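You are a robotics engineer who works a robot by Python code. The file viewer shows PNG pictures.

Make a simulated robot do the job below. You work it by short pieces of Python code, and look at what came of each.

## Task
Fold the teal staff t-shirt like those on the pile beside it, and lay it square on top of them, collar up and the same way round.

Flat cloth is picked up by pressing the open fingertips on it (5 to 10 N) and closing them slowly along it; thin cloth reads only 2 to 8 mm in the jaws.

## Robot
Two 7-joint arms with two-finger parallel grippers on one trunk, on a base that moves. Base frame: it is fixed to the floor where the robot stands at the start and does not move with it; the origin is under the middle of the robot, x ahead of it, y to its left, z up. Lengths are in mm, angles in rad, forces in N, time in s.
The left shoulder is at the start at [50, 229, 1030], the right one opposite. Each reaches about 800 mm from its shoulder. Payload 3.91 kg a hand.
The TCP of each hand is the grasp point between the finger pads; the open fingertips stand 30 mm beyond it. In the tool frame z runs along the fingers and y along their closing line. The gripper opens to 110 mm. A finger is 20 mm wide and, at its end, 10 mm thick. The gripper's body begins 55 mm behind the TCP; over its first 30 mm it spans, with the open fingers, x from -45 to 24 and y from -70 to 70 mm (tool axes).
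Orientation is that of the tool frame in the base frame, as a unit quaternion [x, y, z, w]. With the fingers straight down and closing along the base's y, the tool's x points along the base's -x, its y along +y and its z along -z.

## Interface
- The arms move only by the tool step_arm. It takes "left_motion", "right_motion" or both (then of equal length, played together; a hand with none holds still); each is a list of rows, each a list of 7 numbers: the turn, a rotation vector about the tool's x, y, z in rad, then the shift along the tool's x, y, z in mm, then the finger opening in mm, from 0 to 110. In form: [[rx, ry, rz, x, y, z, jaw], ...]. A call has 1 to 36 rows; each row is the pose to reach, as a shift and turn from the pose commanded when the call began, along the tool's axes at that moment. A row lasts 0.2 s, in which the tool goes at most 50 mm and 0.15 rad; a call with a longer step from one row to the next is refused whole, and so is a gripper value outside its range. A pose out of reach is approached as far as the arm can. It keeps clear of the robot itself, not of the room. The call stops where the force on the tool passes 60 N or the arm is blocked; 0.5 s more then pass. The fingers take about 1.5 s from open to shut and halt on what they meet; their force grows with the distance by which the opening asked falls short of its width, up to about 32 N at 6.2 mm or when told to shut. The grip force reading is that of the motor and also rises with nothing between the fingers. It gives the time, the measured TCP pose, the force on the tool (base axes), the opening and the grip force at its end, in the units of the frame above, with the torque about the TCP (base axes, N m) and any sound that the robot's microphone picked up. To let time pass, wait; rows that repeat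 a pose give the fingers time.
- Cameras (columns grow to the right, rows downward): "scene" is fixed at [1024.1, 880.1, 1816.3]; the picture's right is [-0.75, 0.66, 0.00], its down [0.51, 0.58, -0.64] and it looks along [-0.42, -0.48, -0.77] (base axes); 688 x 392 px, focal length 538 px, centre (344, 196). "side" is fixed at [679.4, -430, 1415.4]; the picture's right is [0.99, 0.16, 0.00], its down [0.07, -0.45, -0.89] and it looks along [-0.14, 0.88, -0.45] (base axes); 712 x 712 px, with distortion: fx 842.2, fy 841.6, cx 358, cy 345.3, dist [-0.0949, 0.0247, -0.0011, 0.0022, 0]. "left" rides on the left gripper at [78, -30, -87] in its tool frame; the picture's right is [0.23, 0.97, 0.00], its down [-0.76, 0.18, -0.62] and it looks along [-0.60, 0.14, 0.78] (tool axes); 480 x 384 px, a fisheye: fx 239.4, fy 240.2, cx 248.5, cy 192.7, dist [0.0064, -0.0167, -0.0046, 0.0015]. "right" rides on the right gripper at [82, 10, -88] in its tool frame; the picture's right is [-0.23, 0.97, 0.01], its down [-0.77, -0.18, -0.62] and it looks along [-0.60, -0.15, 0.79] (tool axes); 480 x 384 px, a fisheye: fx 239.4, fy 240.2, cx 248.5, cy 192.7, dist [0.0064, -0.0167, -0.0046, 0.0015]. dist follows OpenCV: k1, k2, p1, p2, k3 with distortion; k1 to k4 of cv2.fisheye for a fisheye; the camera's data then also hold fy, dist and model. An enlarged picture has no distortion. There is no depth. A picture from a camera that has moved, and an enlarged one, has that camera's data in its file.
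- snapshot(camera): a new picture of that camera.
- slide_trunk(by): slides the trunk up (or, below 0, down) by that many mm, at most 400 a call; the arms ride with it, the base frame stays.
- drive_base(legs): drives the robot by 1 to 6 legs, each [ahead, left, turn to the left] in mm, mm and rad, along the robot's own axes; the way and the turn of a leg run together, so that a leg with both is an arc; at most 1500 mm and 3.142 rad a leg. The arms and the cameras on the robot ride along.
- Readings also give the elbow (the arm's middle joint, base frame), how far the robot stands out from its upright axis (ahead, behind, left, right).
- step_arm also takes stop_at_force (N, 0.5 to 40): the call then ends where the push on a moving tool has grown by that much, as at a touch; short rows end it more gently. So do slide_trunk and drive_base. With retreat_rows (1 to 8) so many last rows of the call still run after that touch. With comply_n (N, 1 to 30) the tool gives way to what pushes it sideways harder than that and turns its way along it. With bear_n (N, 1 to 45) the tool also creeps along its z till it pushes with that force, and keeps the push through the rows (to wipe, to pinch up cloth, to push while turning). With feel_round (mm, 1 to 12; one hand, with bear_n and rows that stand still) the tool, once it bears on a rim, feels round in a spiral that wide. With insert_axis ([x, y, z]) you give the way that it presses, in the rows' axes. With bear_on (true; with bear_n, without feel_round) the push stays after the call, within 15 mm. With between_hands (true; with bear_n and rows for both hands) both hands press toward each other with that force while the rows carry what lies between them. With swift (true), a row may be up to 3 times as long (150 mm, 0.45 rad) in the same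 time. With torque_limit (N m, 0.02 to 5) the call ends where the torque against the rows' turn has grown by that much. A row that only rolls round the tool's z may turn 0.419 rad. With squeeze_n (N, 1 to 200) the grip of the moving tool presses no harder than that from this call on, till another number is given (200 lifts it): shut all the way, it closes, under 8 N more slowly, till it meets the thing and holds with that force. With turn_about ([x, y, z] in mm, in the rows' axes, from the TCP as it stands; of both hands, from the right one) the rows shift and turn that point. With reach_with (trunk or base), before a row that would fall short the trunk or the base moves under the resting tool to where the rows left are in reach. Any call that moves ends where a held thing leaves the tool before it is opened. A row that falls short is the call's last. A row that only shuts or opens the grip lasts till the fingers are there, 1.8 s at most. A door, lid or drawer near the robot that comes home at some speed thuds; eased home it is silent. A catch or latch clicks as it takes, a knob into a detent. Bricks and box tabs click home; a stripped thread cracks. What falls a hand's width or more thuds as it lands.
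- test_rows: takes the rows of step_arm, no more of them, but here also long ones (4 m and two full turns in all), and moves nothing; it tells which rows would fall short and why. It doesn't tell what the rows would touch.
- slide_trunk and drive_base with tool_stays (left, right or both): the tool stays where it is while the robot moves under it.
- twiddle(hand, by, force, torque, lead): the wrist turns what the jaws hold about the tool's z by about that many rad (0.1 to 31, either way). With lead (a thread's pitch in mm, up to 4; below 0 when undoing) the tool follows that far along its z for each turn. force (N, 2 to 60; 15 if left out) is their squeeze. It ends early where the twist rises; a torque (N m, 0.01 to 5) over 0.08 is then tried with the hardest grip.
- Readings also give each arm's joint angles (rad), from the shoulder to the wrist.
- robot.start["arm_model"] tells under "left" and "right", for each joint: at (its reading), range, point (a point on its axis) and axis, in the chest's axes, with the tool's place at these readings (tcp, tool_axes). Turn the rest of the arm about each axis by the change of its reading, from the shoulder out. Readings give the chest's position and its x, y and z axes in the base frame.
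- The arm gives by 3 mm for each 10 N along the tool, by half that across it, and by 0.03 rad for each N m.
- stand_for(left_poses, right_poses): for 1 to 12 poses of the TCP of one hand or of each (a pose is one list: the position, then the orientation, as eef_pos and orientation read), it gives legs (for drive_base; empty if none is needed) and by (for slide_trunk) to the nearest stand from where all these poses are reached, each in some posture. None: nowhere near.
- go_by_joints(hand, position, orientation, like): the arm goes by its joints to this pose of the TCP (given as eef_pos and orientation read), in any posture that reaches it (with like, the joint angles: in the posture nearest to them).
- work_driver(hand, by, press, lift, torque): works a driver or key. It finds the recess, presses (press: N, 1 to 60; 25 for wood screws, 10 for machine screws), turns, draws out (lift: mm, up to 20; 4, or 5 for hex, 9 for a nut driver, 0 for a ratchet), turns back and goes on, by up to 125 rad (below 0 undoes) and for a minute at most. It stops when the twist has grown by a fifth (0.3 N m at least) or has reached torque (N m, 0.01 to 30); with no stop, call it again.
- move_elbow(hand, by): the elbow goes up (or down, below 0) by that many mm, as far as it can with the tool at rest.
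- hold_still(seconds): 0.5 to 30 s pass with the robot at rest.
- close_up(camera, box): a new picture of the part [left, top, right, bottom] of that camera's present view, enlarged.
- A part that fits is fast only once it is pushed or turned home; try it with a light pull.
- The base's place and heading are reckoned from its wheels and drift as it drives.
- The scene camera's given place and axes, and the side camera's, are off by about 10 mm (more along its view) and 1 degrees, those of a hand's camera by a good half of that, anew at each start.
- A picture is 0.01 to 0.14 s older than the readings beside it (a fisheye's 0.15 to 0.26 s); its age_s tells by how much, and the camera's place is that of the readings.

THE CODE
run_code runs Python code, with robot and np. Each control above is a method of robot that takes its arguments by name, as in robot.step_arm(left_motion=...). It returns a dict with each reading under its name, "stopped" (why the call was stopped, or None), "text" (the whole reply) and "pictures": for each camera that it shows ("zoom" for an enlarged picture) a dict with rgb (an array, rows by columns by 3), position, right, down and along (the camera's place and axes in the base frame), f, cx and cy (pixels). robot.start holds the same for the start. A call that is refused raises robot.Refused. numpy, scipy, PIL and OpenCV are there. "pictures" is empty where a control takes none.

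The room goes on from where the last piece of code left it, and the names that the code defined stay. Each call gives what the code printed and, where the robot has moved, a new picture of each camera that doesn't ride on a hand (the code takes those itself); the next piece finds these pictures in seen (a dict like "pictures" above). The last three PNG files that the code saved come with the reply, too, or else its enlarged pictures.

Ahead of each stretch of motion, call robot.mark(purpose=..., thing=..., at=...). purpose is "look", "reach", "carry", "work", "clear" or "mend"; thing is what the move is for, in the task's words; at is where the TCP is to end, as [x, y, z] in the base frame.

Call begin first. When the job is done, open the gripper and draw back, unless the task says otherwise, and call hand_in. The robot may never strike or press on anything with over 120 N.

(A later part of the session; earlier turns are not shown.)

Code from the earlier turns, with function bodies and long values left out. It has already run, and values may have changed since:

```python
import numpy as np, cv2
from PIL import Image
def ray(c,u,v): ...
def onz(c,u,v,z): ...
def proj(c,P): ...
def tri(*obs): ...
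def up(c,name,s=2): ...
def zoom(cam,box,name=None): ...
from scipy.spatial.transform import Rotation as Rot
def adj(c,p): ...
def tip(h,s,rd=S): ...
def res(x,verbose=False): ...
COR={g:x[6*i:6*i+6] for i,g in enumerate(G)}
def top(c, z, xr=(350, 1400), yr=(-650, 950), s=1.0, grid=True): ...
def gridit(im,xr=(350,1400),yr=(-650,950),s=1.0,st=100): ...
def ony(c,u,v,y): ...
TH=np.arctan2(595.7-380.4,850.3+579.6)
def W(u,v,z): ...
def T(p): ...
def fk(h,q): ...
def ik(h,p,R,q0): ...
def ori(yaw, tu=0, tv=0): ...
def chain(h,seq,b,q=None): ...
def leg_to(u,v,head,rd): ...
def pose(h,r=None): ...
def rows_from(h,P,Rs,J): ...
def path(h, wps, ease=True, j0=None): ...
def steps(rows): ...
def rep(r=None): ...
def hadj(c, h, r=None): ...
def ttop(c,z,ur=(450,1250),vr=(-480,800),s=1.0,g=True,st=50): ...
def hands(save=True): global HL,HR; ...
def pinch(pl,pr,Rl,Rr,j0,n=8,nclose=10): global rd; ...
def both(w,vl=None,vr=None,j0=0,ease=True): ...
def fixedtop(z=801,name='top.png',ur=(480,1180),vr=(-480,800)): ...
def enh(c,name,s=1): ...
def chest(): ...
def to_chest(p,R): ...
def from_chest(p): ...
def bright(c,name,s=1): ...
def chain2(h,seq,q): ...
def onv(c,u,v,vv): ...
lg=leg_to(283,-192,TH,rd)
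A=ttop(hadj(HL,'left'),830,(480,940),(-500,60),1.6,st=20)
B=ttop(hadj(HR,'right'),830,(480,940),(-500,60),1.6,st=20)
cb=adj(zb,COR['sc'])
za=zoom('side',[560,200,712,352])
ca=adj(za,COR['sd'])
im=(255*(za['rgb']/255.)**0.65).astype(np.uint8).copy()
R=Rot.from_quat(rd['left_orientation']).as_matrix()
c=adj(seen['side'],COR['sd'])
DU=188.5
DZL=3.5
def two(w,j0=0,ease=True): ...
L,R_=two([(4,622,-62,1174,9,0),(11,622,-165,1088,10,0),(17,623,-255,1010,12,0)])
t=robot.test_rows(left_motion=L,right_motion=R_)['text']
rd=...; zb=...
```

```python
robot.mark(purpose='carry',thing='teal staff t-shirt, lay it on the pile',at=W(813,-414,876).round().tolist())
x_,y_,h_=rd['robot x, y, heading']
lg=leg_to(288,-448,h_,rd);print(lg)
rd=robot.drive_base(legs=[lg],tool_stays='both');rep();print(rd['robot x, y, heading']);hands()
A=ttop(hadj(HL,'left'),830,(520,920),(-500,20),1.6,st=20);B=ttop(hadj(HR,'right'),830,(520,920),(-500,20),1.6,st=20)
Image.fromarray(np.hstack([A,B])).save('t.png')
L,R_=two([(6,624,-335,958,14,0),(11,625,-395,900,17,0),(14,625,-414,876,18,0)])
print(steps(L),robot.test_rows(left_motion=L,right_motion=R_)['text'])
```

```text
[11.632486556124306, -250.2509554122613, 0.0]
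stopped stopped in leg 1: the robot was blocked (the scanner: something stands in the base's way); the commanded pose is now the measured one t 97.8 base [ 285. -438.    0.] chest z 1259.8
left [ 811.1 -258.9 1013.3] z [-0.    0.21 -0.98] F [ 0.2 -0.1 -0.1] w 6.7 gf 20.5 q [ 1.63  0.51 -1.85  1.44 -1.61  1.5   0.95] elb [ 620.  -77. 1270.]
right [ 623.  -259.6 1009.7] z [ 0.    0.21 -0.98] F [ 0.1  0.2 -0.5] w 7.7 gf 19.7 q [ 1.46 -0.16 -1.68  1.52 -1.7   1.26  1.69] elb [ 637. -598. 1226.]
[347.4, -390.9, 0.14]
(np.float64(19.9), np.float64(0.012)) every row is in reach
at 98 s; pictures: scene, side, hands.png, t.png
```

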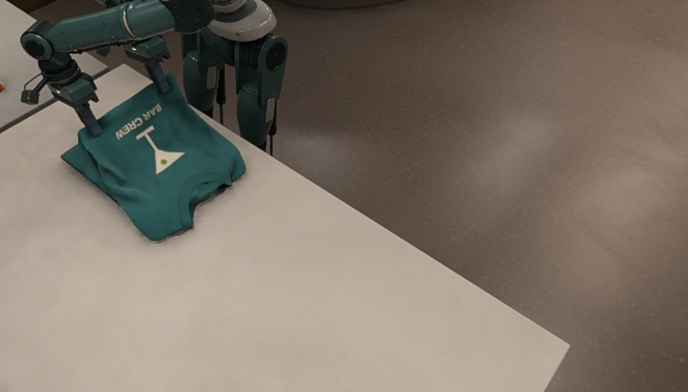

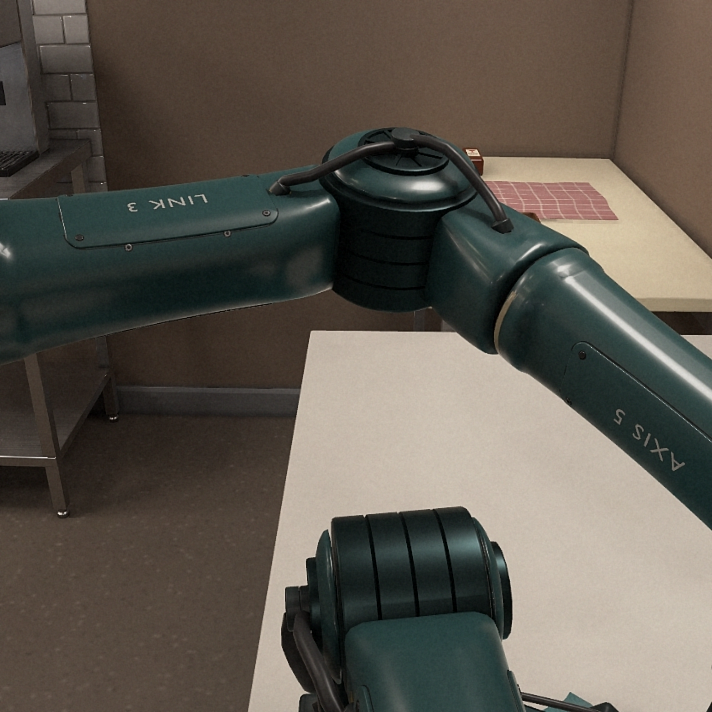

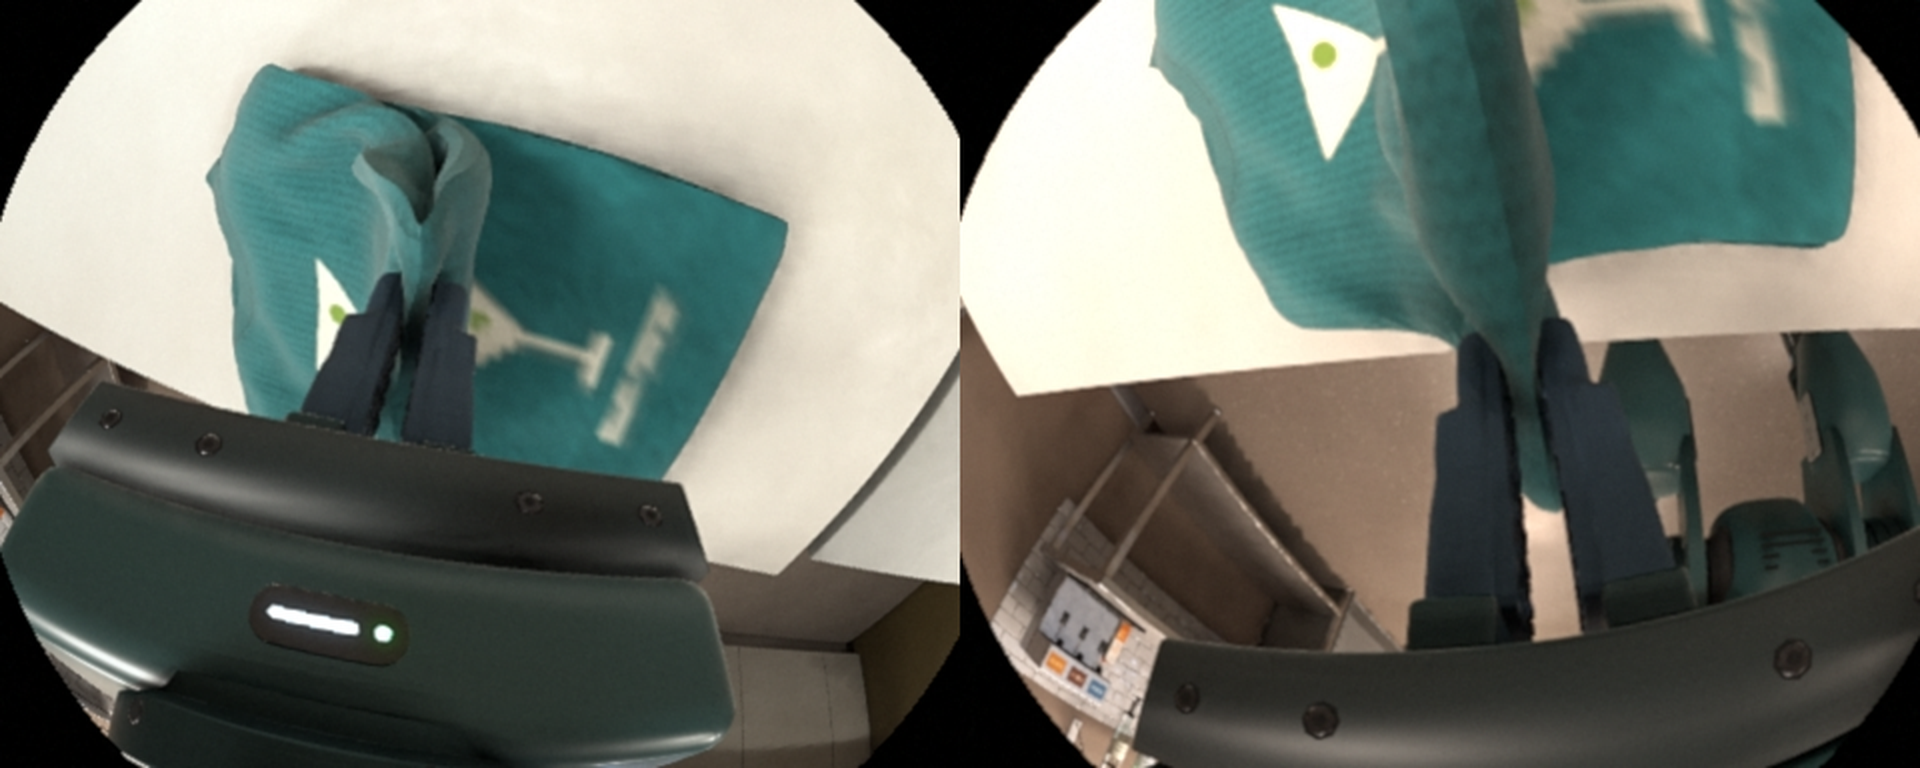

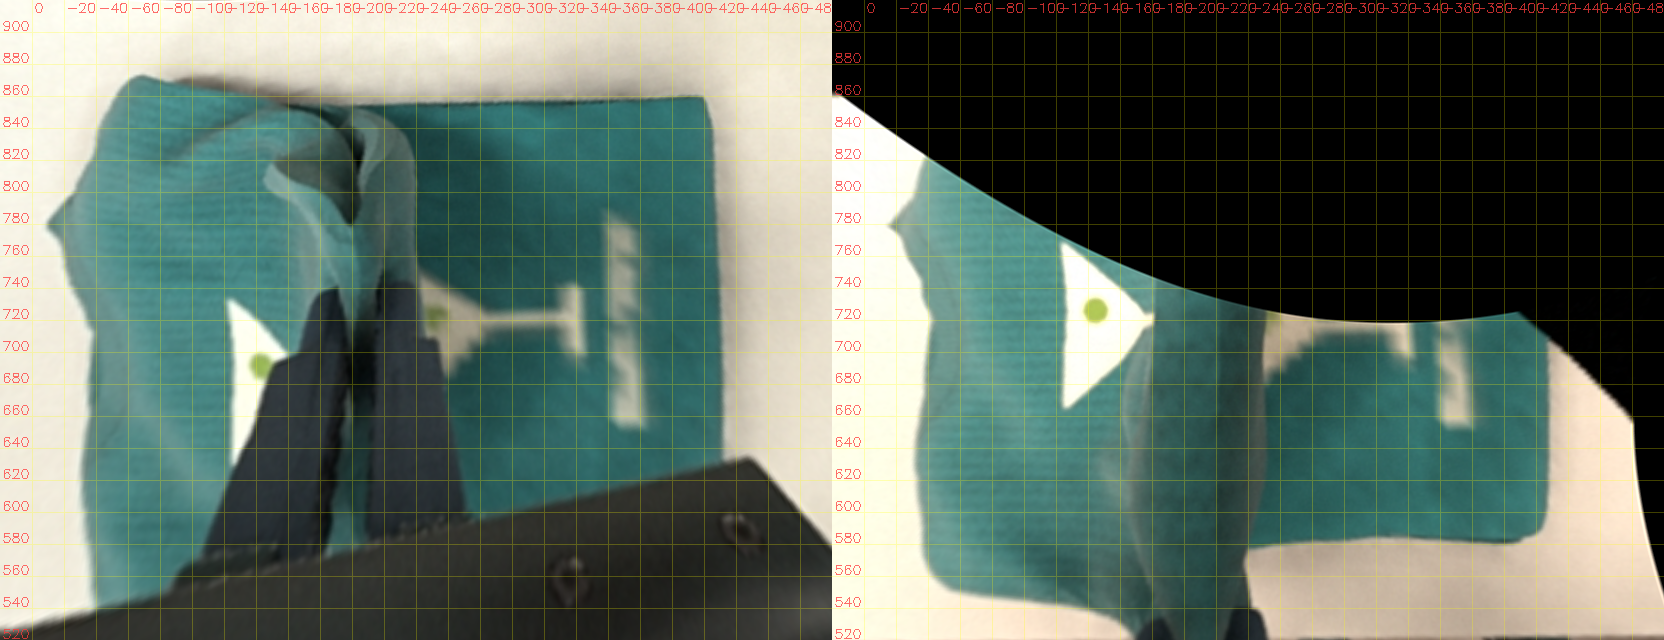

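```python
L,R_=two([(6,624,-333,968,14,0),(12,625,-393,908,17,0),(15,625,-411,880,18,0)])
t=robot.test_rows(left_motion=L,right_motion=R_)['text'];print(steps(L),t)
if 'every row' in t:
    rd=robot.step_arm(left_motion=L,right_motion=R_);rep();hands()
    zb=zoom('scene',[30,60,270,260]);bright(zb,'z2.png',2)
    A=ttop(hadj(HL,'left'),845,(520,920),(-500,20),1.6,st=20);B=ttop(hadj(HR,'right'),845,(520,920),(-500,20),1.6,st=20)
    Image.fromarray(np.hstack([A,B])).save('t.png')
```

```text
(np.float64(18.3), np.float64(0.01)) every row is in reach
stopped None t 101.1 base [ 285. -438.    0.] chest z 1259.7
left [ 813.2 -408.5  884.8] z [ 0.    0.31 -0.95] F [0.4 1.7 3. ] w 7.0 gf 21.3 q [ 1.34 -0.08 -1.92  0.83 -1.7   1.43  1.  ] elb [ 636. -254. 1182.]
right [ 624.6 -410.5  881.1] z [ 0.    0.3  -0.95] F [-0.2  0.8  1.2] w 7.7 gf 20.2 q [ 1.26  0.33 -1.9   1.84 -2.    0.94  1.62] elb [ 618. -752. 1163.]
at 101 s; pictures: scene, side, hands.png, z2.png, t.png
```

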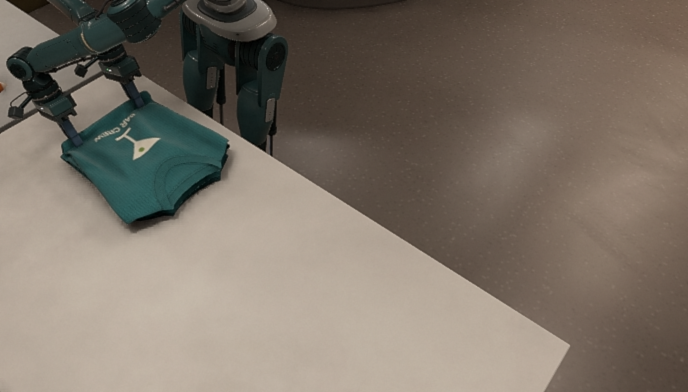

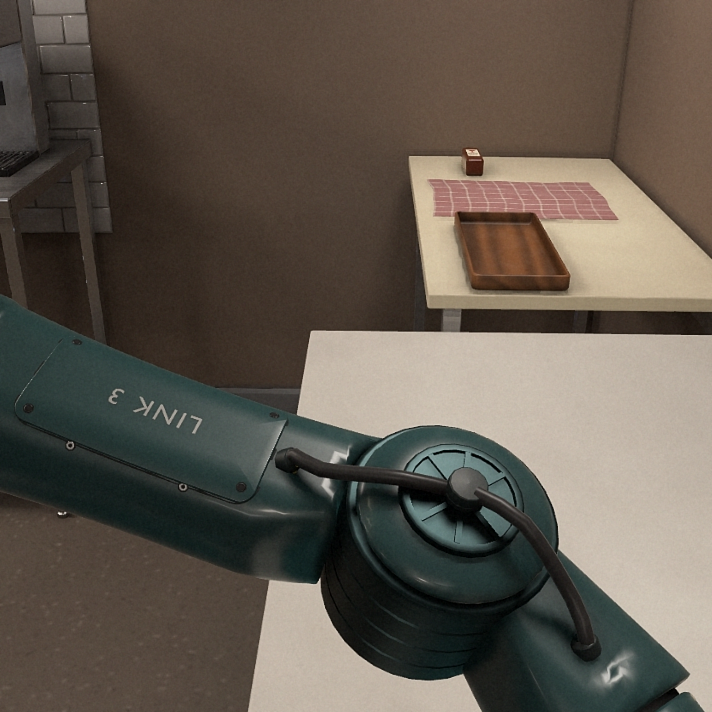

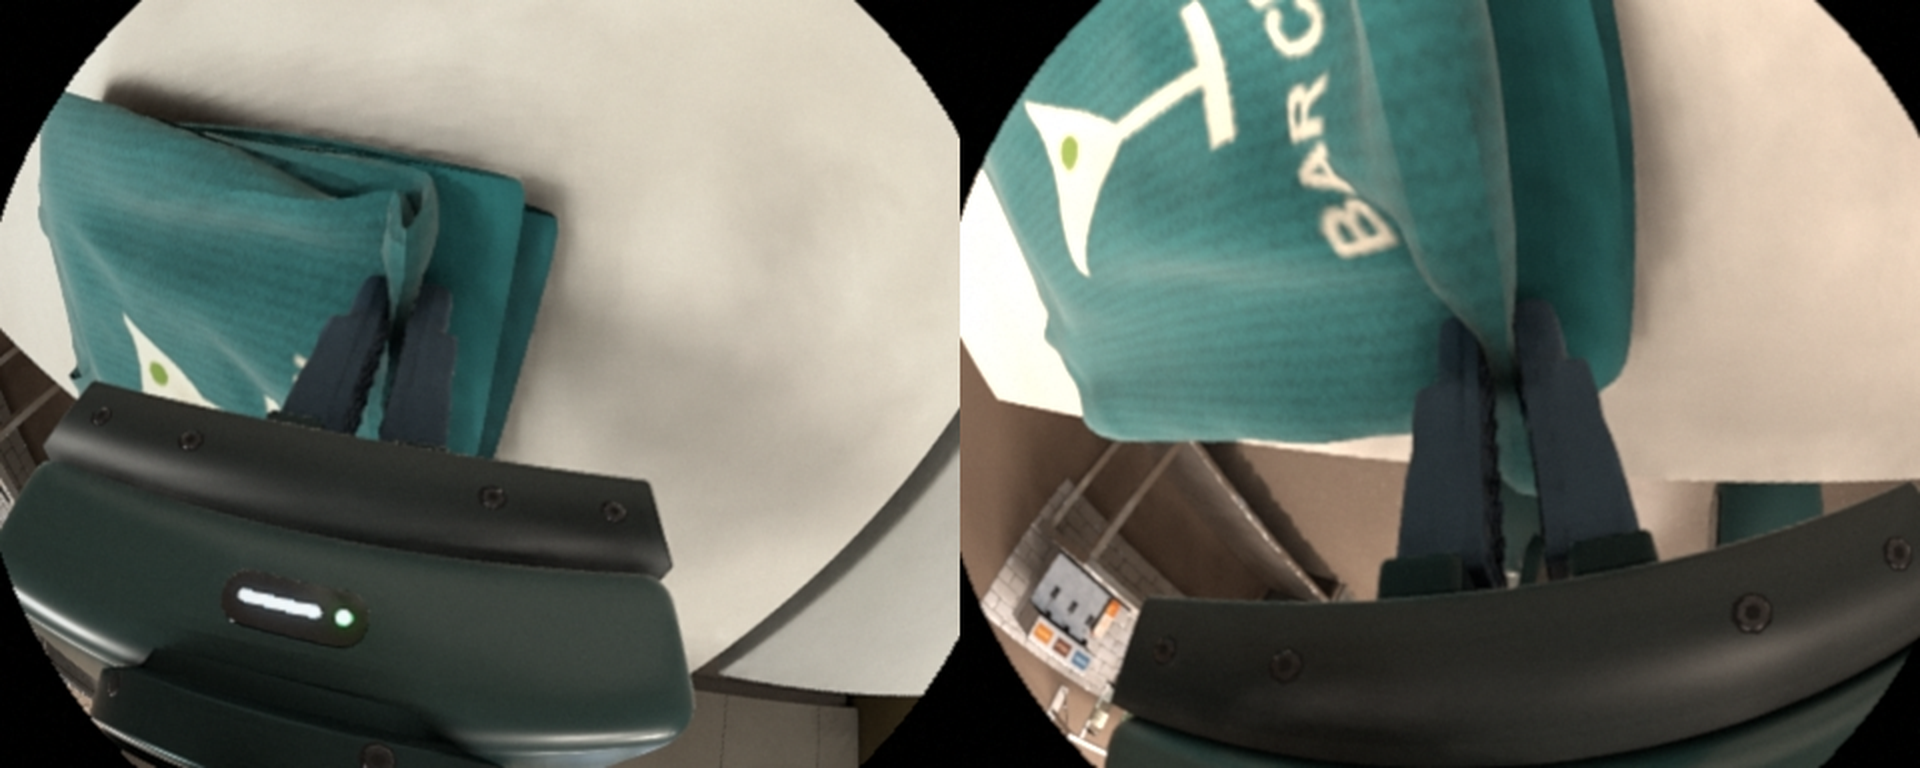

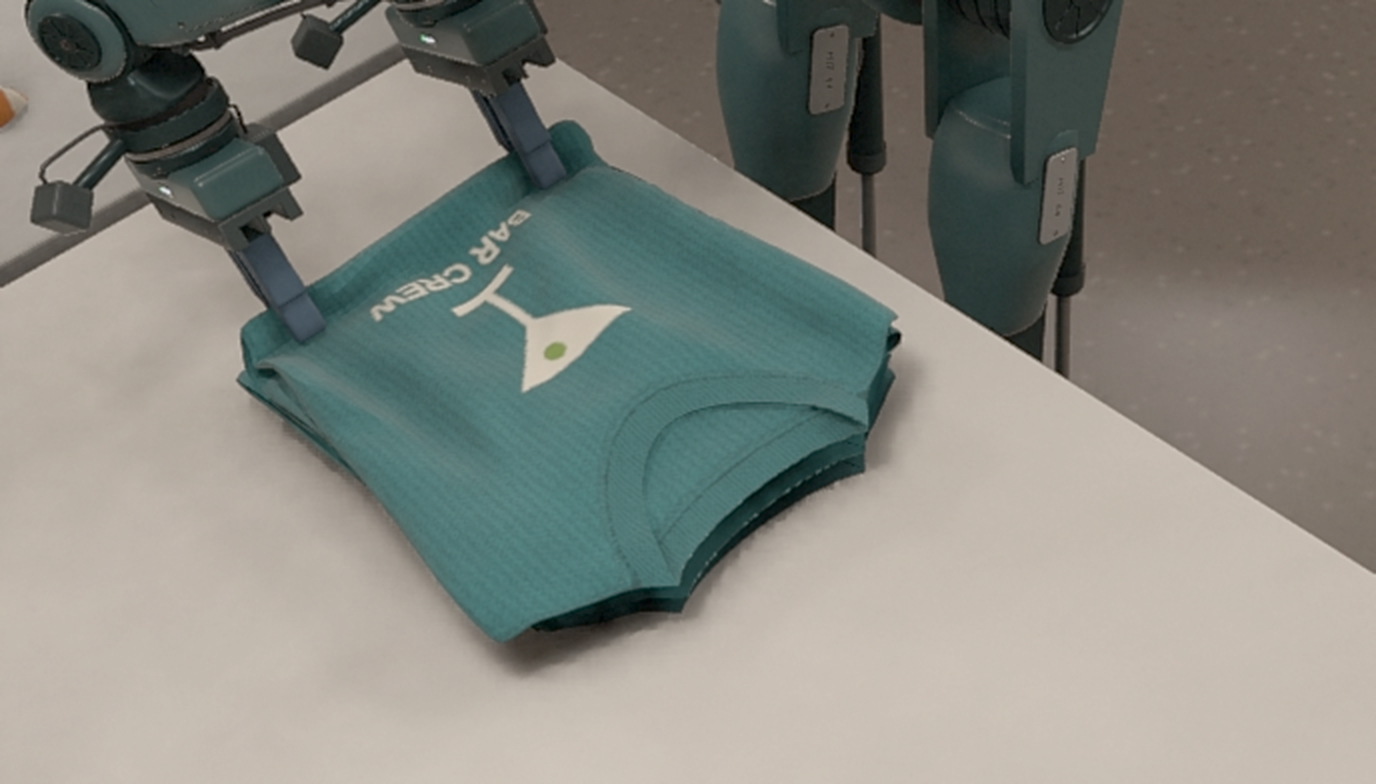

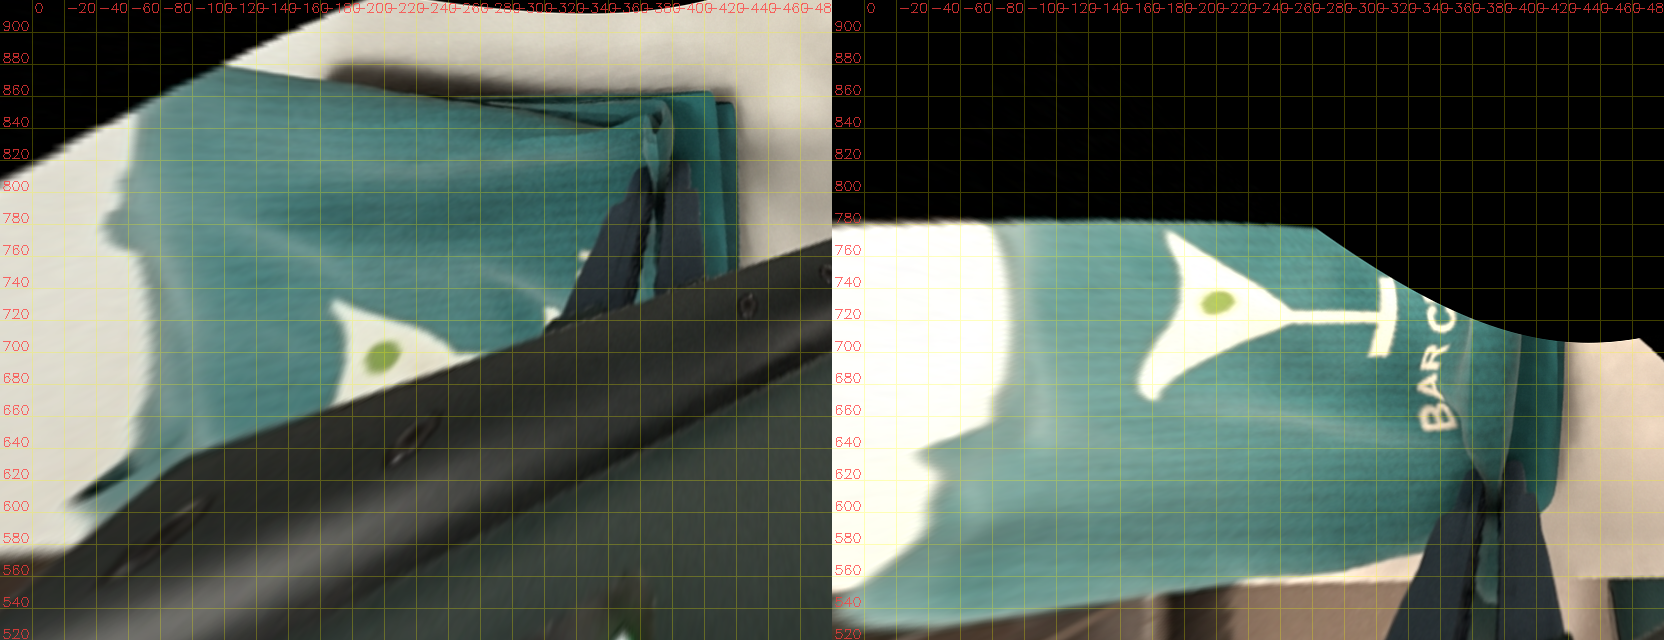

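```python
L,R_=two([(3,625,-420,887,18,28),(6,625,-432,912,17,40),(11,615,-438,975,10,56)],j0=7.3)
t=robot.test_rows(left_motion=L,right_motion=R_)['text'];print(steps(L),t)
robot.mark(purpose='clear',thing='teal staff t-shirt',at=W(803,-437,978).round().tolist())
if 'every row' in t:
    rd=robot.step_arm(left_motion=L,right_motion=R_);rep();hands()
    zb=zoom('scene',[30,60,270,260]);bright(zb,'z2.png',2)
    A=ttop(hadj(HL,'left'),850,(520,920),(-500,20),1.6,st=20);B=ttop(hadj(HR,'right'),850,(520,920),(-500,20),1.6,st=20)
    Image.fromarray(np.hstack([A,B])).save('t.png')
```

```text
(np.float64(16.7), np.float64(0.034)) every row is in reach
stopped None t 104.2 base [ 285. -438.    0.] chest z 1260.1
left [ 803.8 -437.1  977.2] z [ 0.    0.17 -0.98] F [ 0.2 -0.1  0.1] w 56.0 gf 0.1 q [ 1.5   0.03 -1.79  1.1  -1.62  1.49  1.1 ] elb [ 648. -222. 1233.]
right [ 615.4 -439.   974. ] z [ 0.    0.18 -0.98] F [ 0.1  0.1 -0.3] w 56.0 gf 0.1 q [ 1.48  0.38 -1.82  2.04 -1.8   1.18  1.69] elb [ 628. -766. 1228.]
at 104 s; pictures: scene, side, hands.png, z2.png, t.png
```

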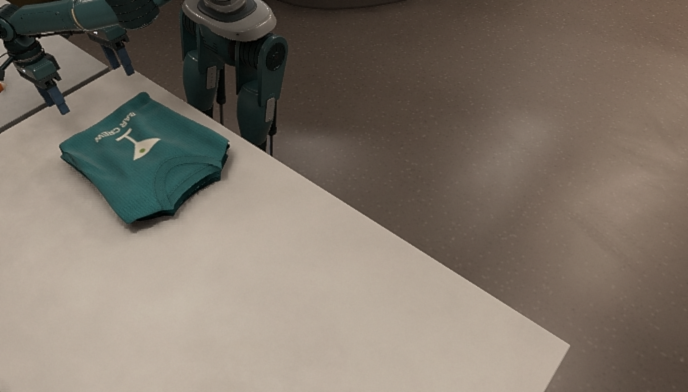

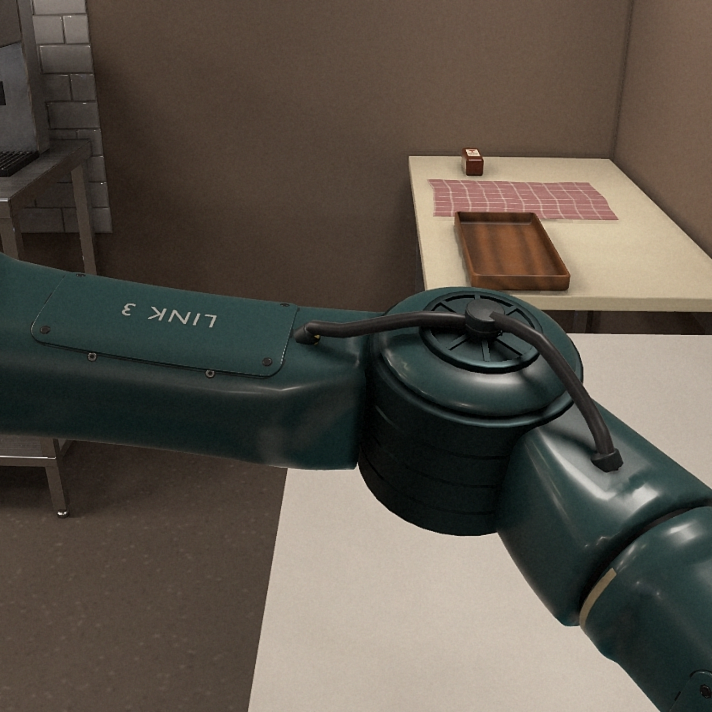

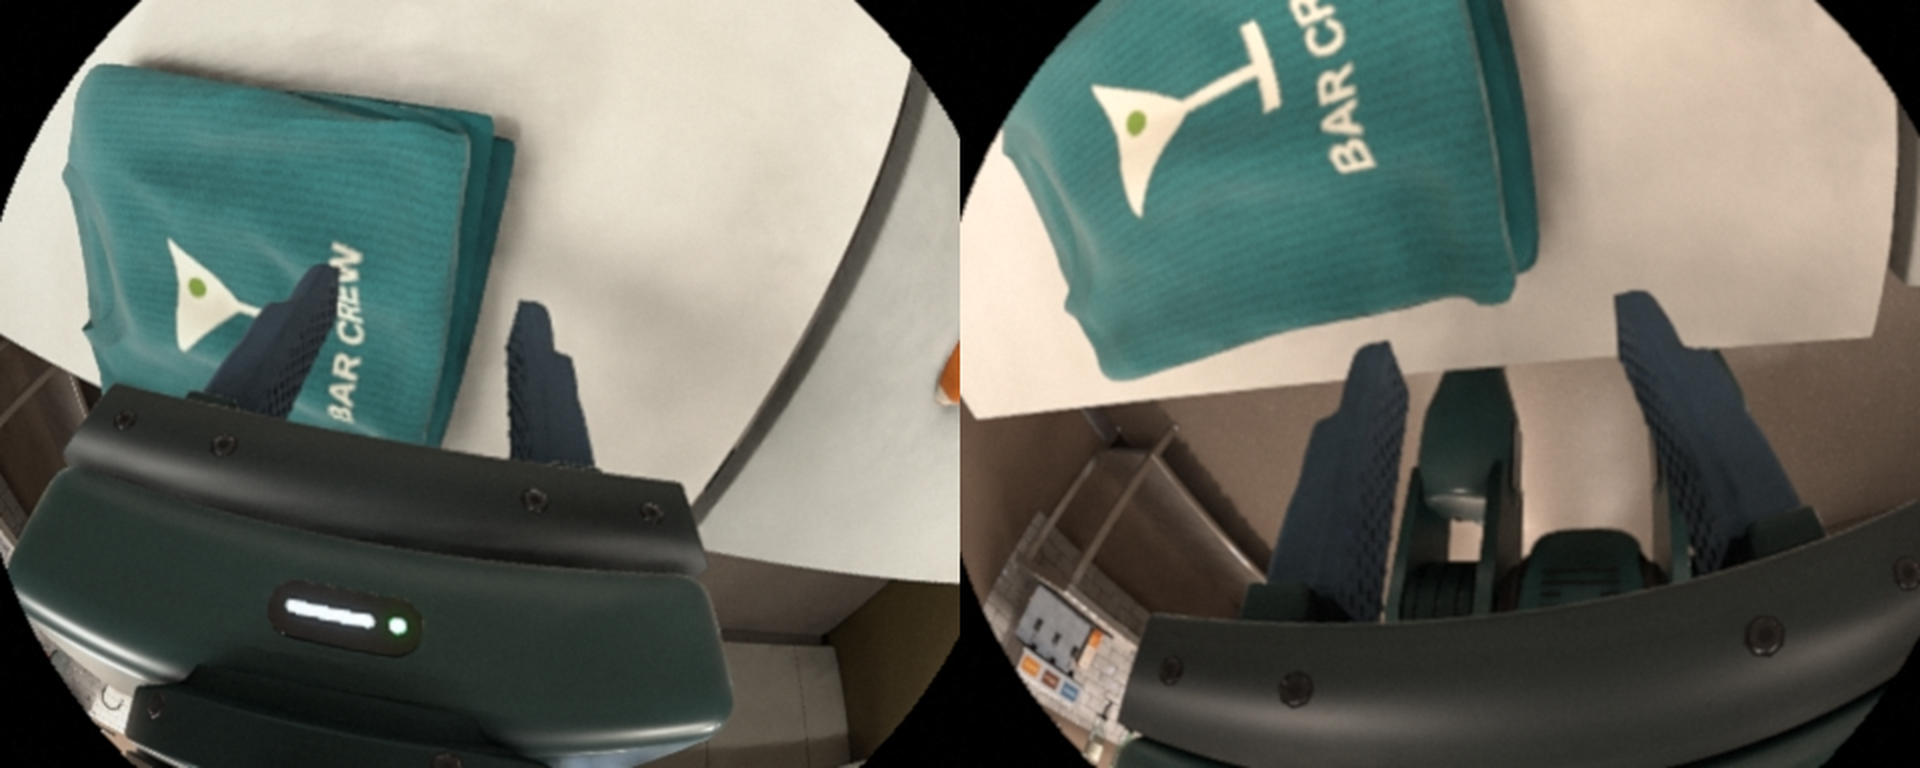

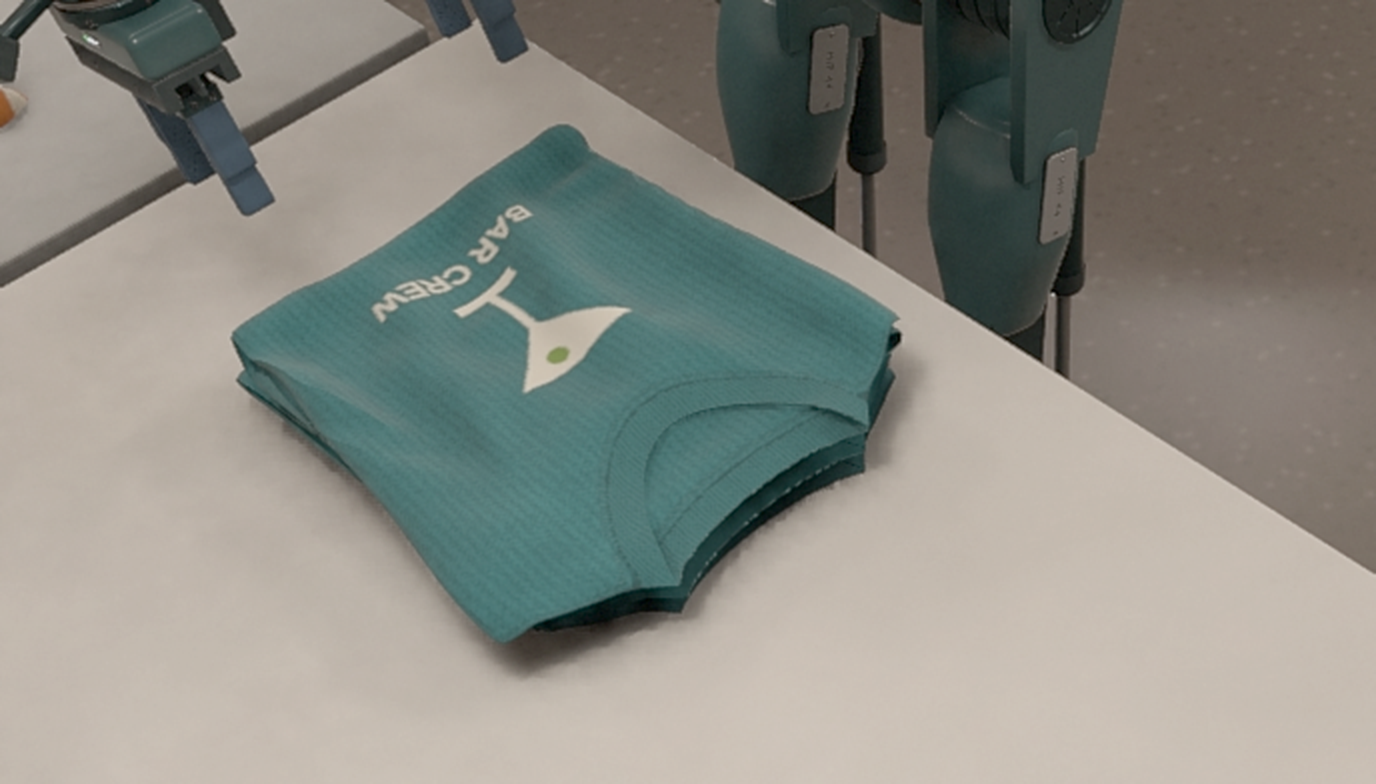

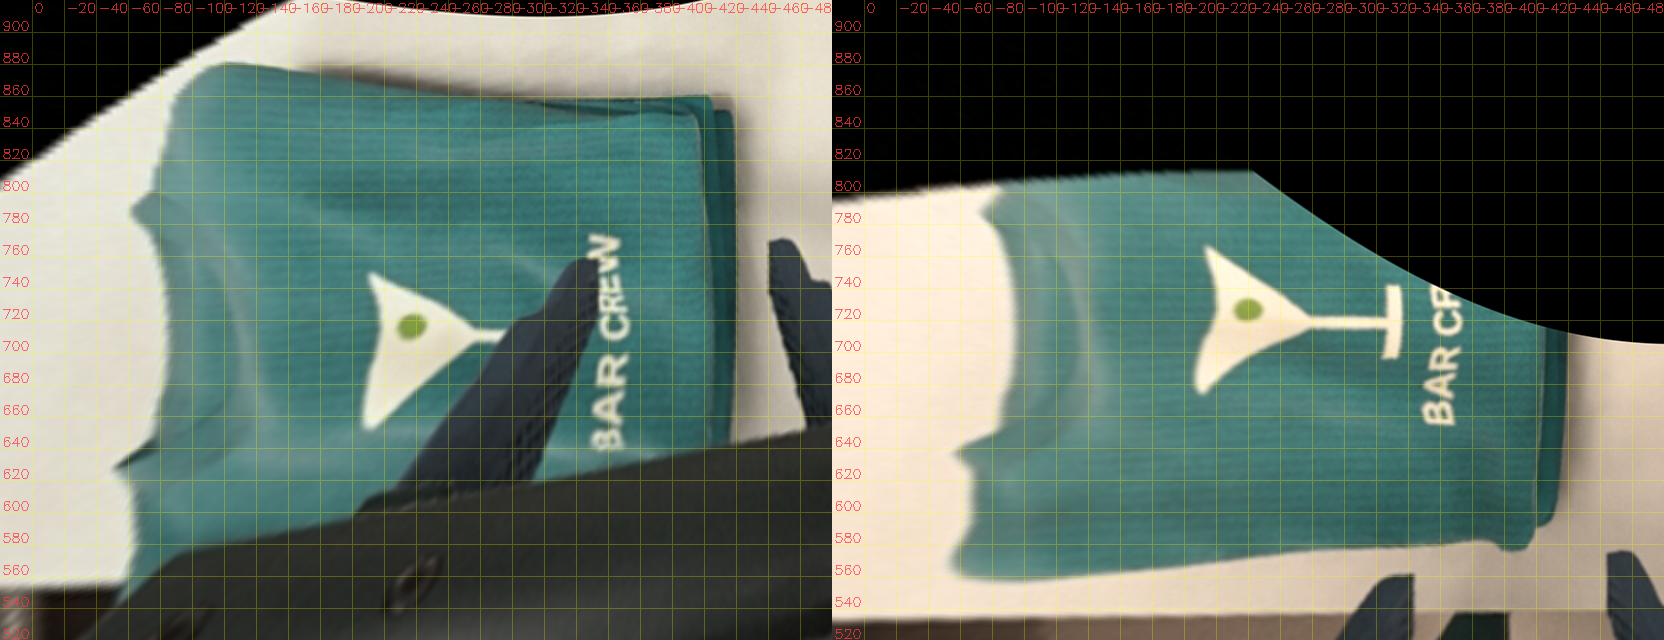

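```python
cb=adj(zb,COR['sc']);cl=hadj(HL,'left');cr=hadj(HR,'right')
def L_(x,y):return (cl,x/2,y/2)
def R2(x,y):return (cr,(x-960)/2,y/2)
def S_(x,y):return (cb,x/2,y/2)
for n,o in dict(olive=[S_(558,355),L_(197,287),R2(1136,123)],gF=[S_(524,393),L_(168,238),R2(1091,85)],gN=[S_(631,310),L_(180,351),R2(1140,217)],
  B=[S_(516,213),L_(341,412),R2(1352,158)],W=[S_(385,309),L_(346,254)],foldF=[S_(233,337),L_(468,133)],foldN=[S_(572,126),R2(1508,300)],shF=[S_(503,641),L_(97,66)],shN=[S_(897,320),R2(1110,378)],
  colF=[S_(681,587),L_(63,173),R2(1003,145)],colN=[S_(868,425),L_(82,329),R2(1064,306)],pileF=[S_(237,379),L_(491,116)]).items():
    P,e=tri(*o);print(n,T(P).round(),e)
z1_=zoom('scene',[55,125,185,235]);bright(z1_,'z.png',2)
z2_=zoom('scene',[125,120,245,228]);bright(z2_,'z2.png',2)
z3_=zoom('left',[20,10,280,230]);bright(z3_,'z3.png',2)
```

```text
olive [ 726. -250.  861.] [2.2, 1.9, 1.8]
gF [ 763. -232.  868.] [2.4, 2.3, 1.9]
gN [ 677. -235.  872.] [2.6, 2.9, 2.1]
B [ 666. -368.  869.] [1.7, 0.7, 2.0]
W [ 775. -364.  865.] [0.8, 0.8]
foldF [ 851. -416.  865.] [1.5, 1.5]
foldN [ 586. -416.  866.] [0.0, 0.0]
shF [ 881. -108.  841.] [1.3, 1.3]
shN [ 576. -101.  869.] [1.5, 1.5]
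colF [793. -60. 844.] [1.4, 4.9, 4.3]
colN [640. -63. 854.] [3.1, 4.7, 1.8]
pileF [ 859. -419.  833.] [0.1, 0.1]
at 104 s; pictures: z.png, z2.png, z3.png
```

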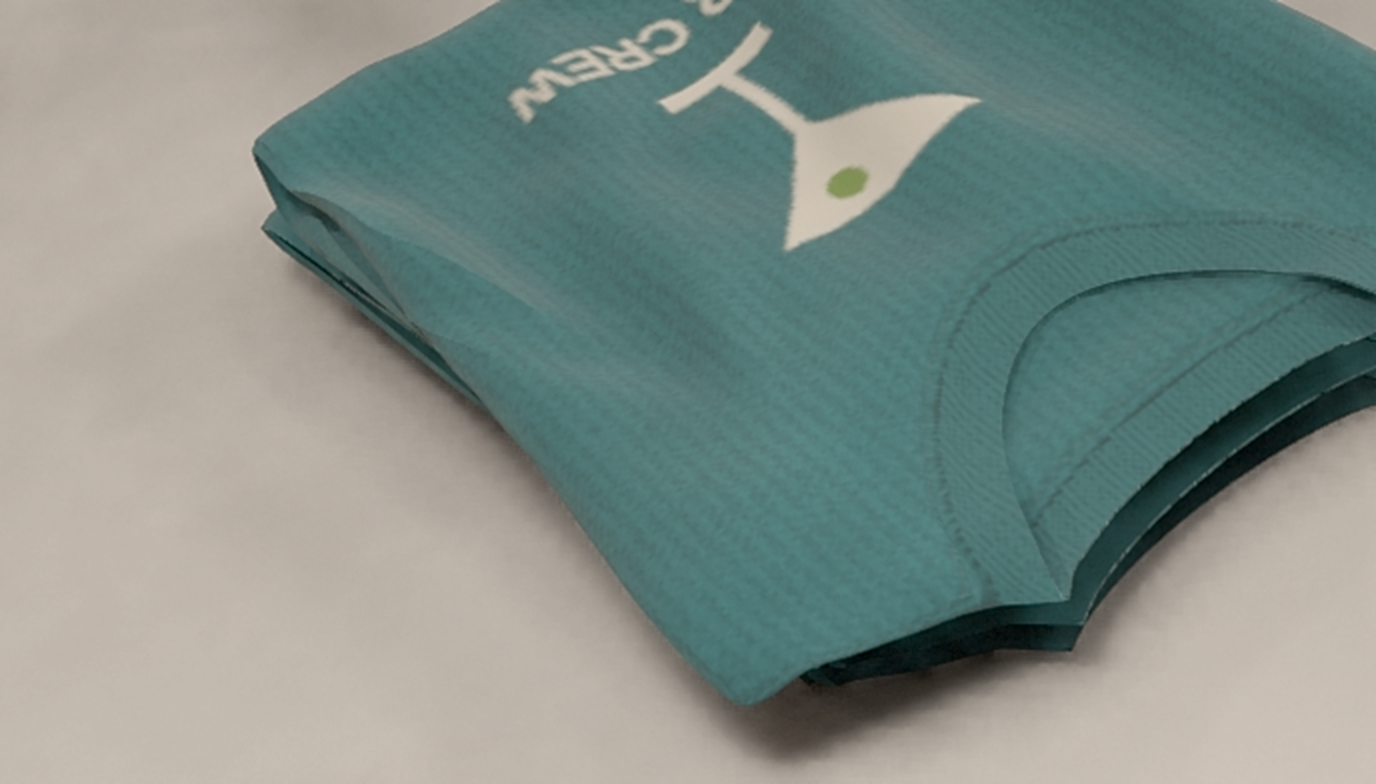

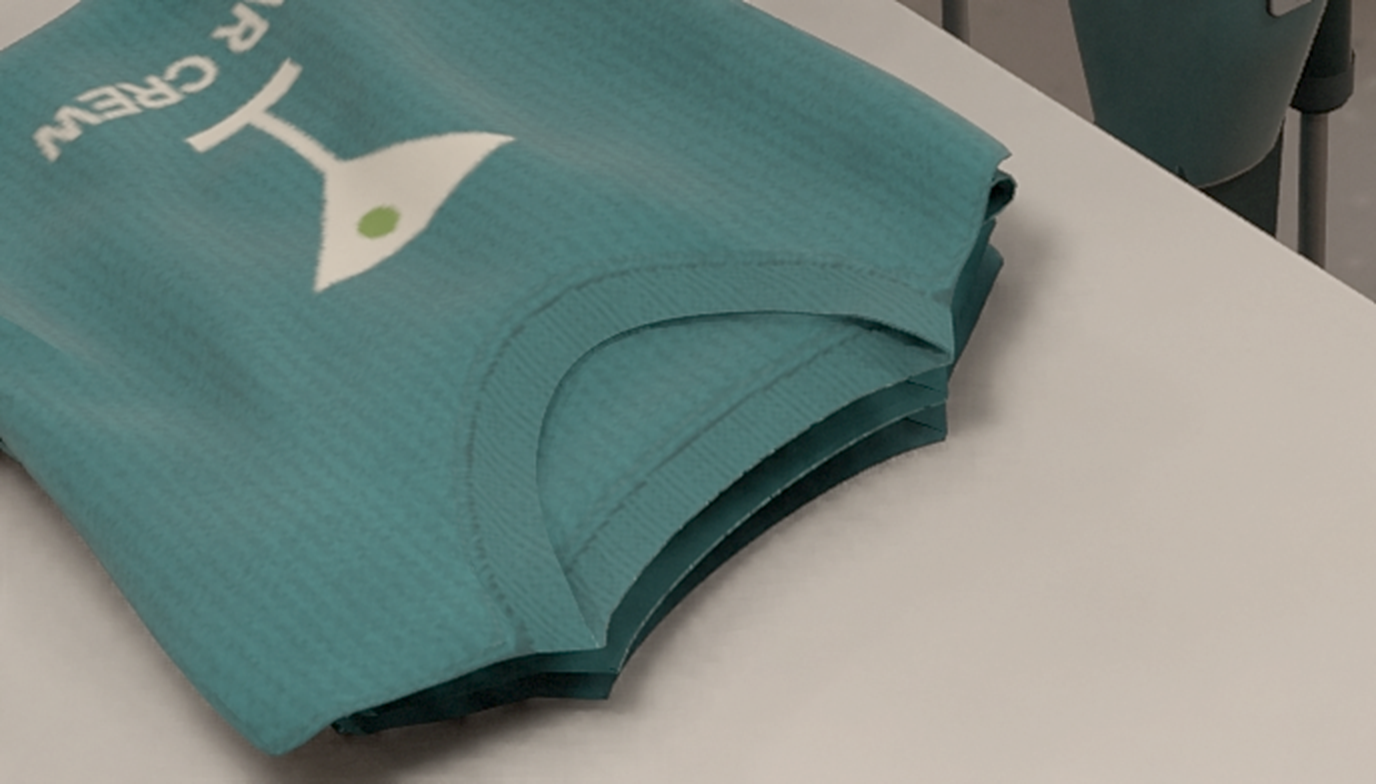

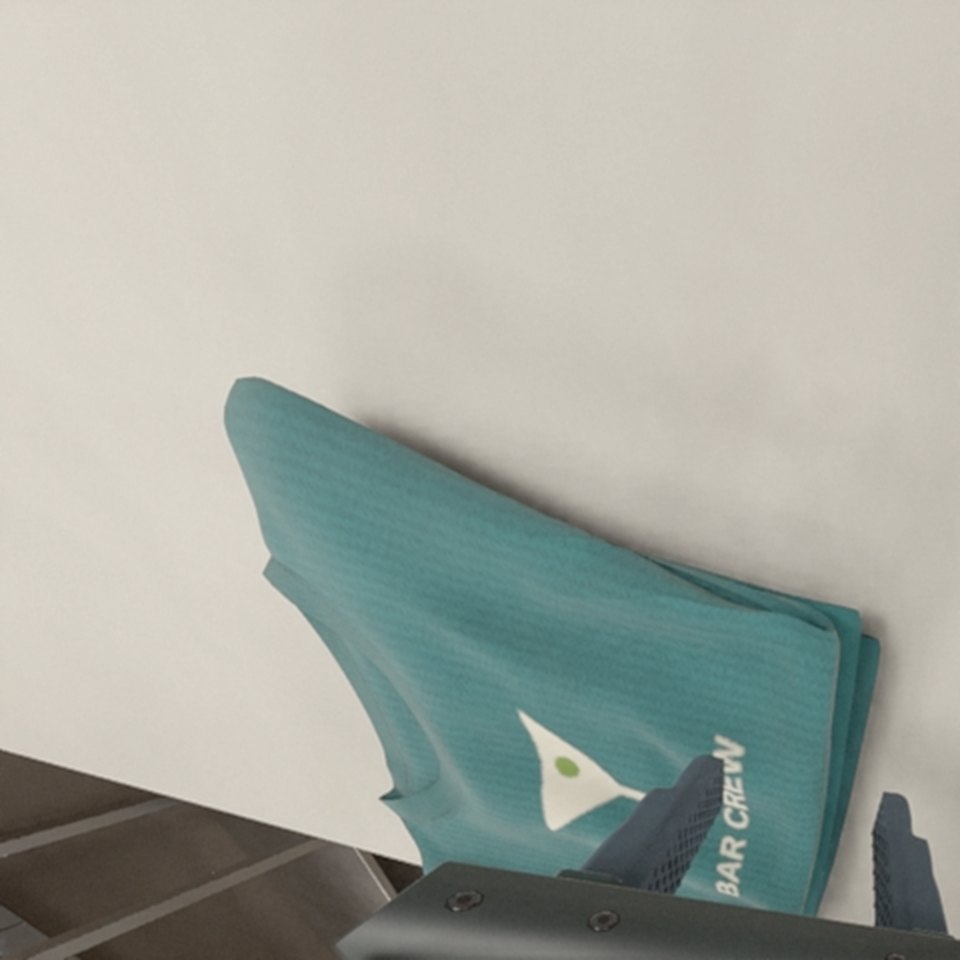

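```python
L=path('left',[(5,(750,-365,1020),ori(0,0,5),85),(11,(610,-240,1060),ori(0),110)]);R_=path('right',[(5,(608,-500,1015),ori(0,0,5),85),(11,(590,-610,1050),ori(0),110)])
t=robot.test_rows(left_motion=L,right_motion=R_)['text'];print(steps(L),steps(R_),t)
robot.mark(purpose='clear',thing='teal staff t-shirt',at=W(610,-240,1060).round().tolist())
if 'every row' in t:
    rd=robot.step_arm(left_motion=L,right_motion=R_);rep();hands()
    zb=zoom('scene',[30,60,270,260]);bright(zb,'z2.png',2)
```

```text
(np.float64(43.0), np.float64(0.023)) (np.float64(25.9), np.float64(0.024)) every row is in reach
stopped None t 106.9 base [ 285. -438.    0.] chest z 1259.7
left [ 610.1 -240.3 1060.6] z [ 0.  0. -1.] F [ 0.1 -0.1 -0.3] w 109.1 gf 0.1 q [ 1.68  1.03 -1.73  2.35 -1.57  1.49  1.32] elb [ 518.   44. 1276.]
right [ 591.2 -610.  1049.7] z [-0.01  0.   -1.  ] F [ 0.   0.2 -0.1] w 108.8 gf 0.0 q [ 1.71  0.92 -1.8   2.38 -1.59  1.42  1.44] elb [ 536. -903. 1283.]
at 107 s; pictures: scene, side, hands.png, z2.png
```

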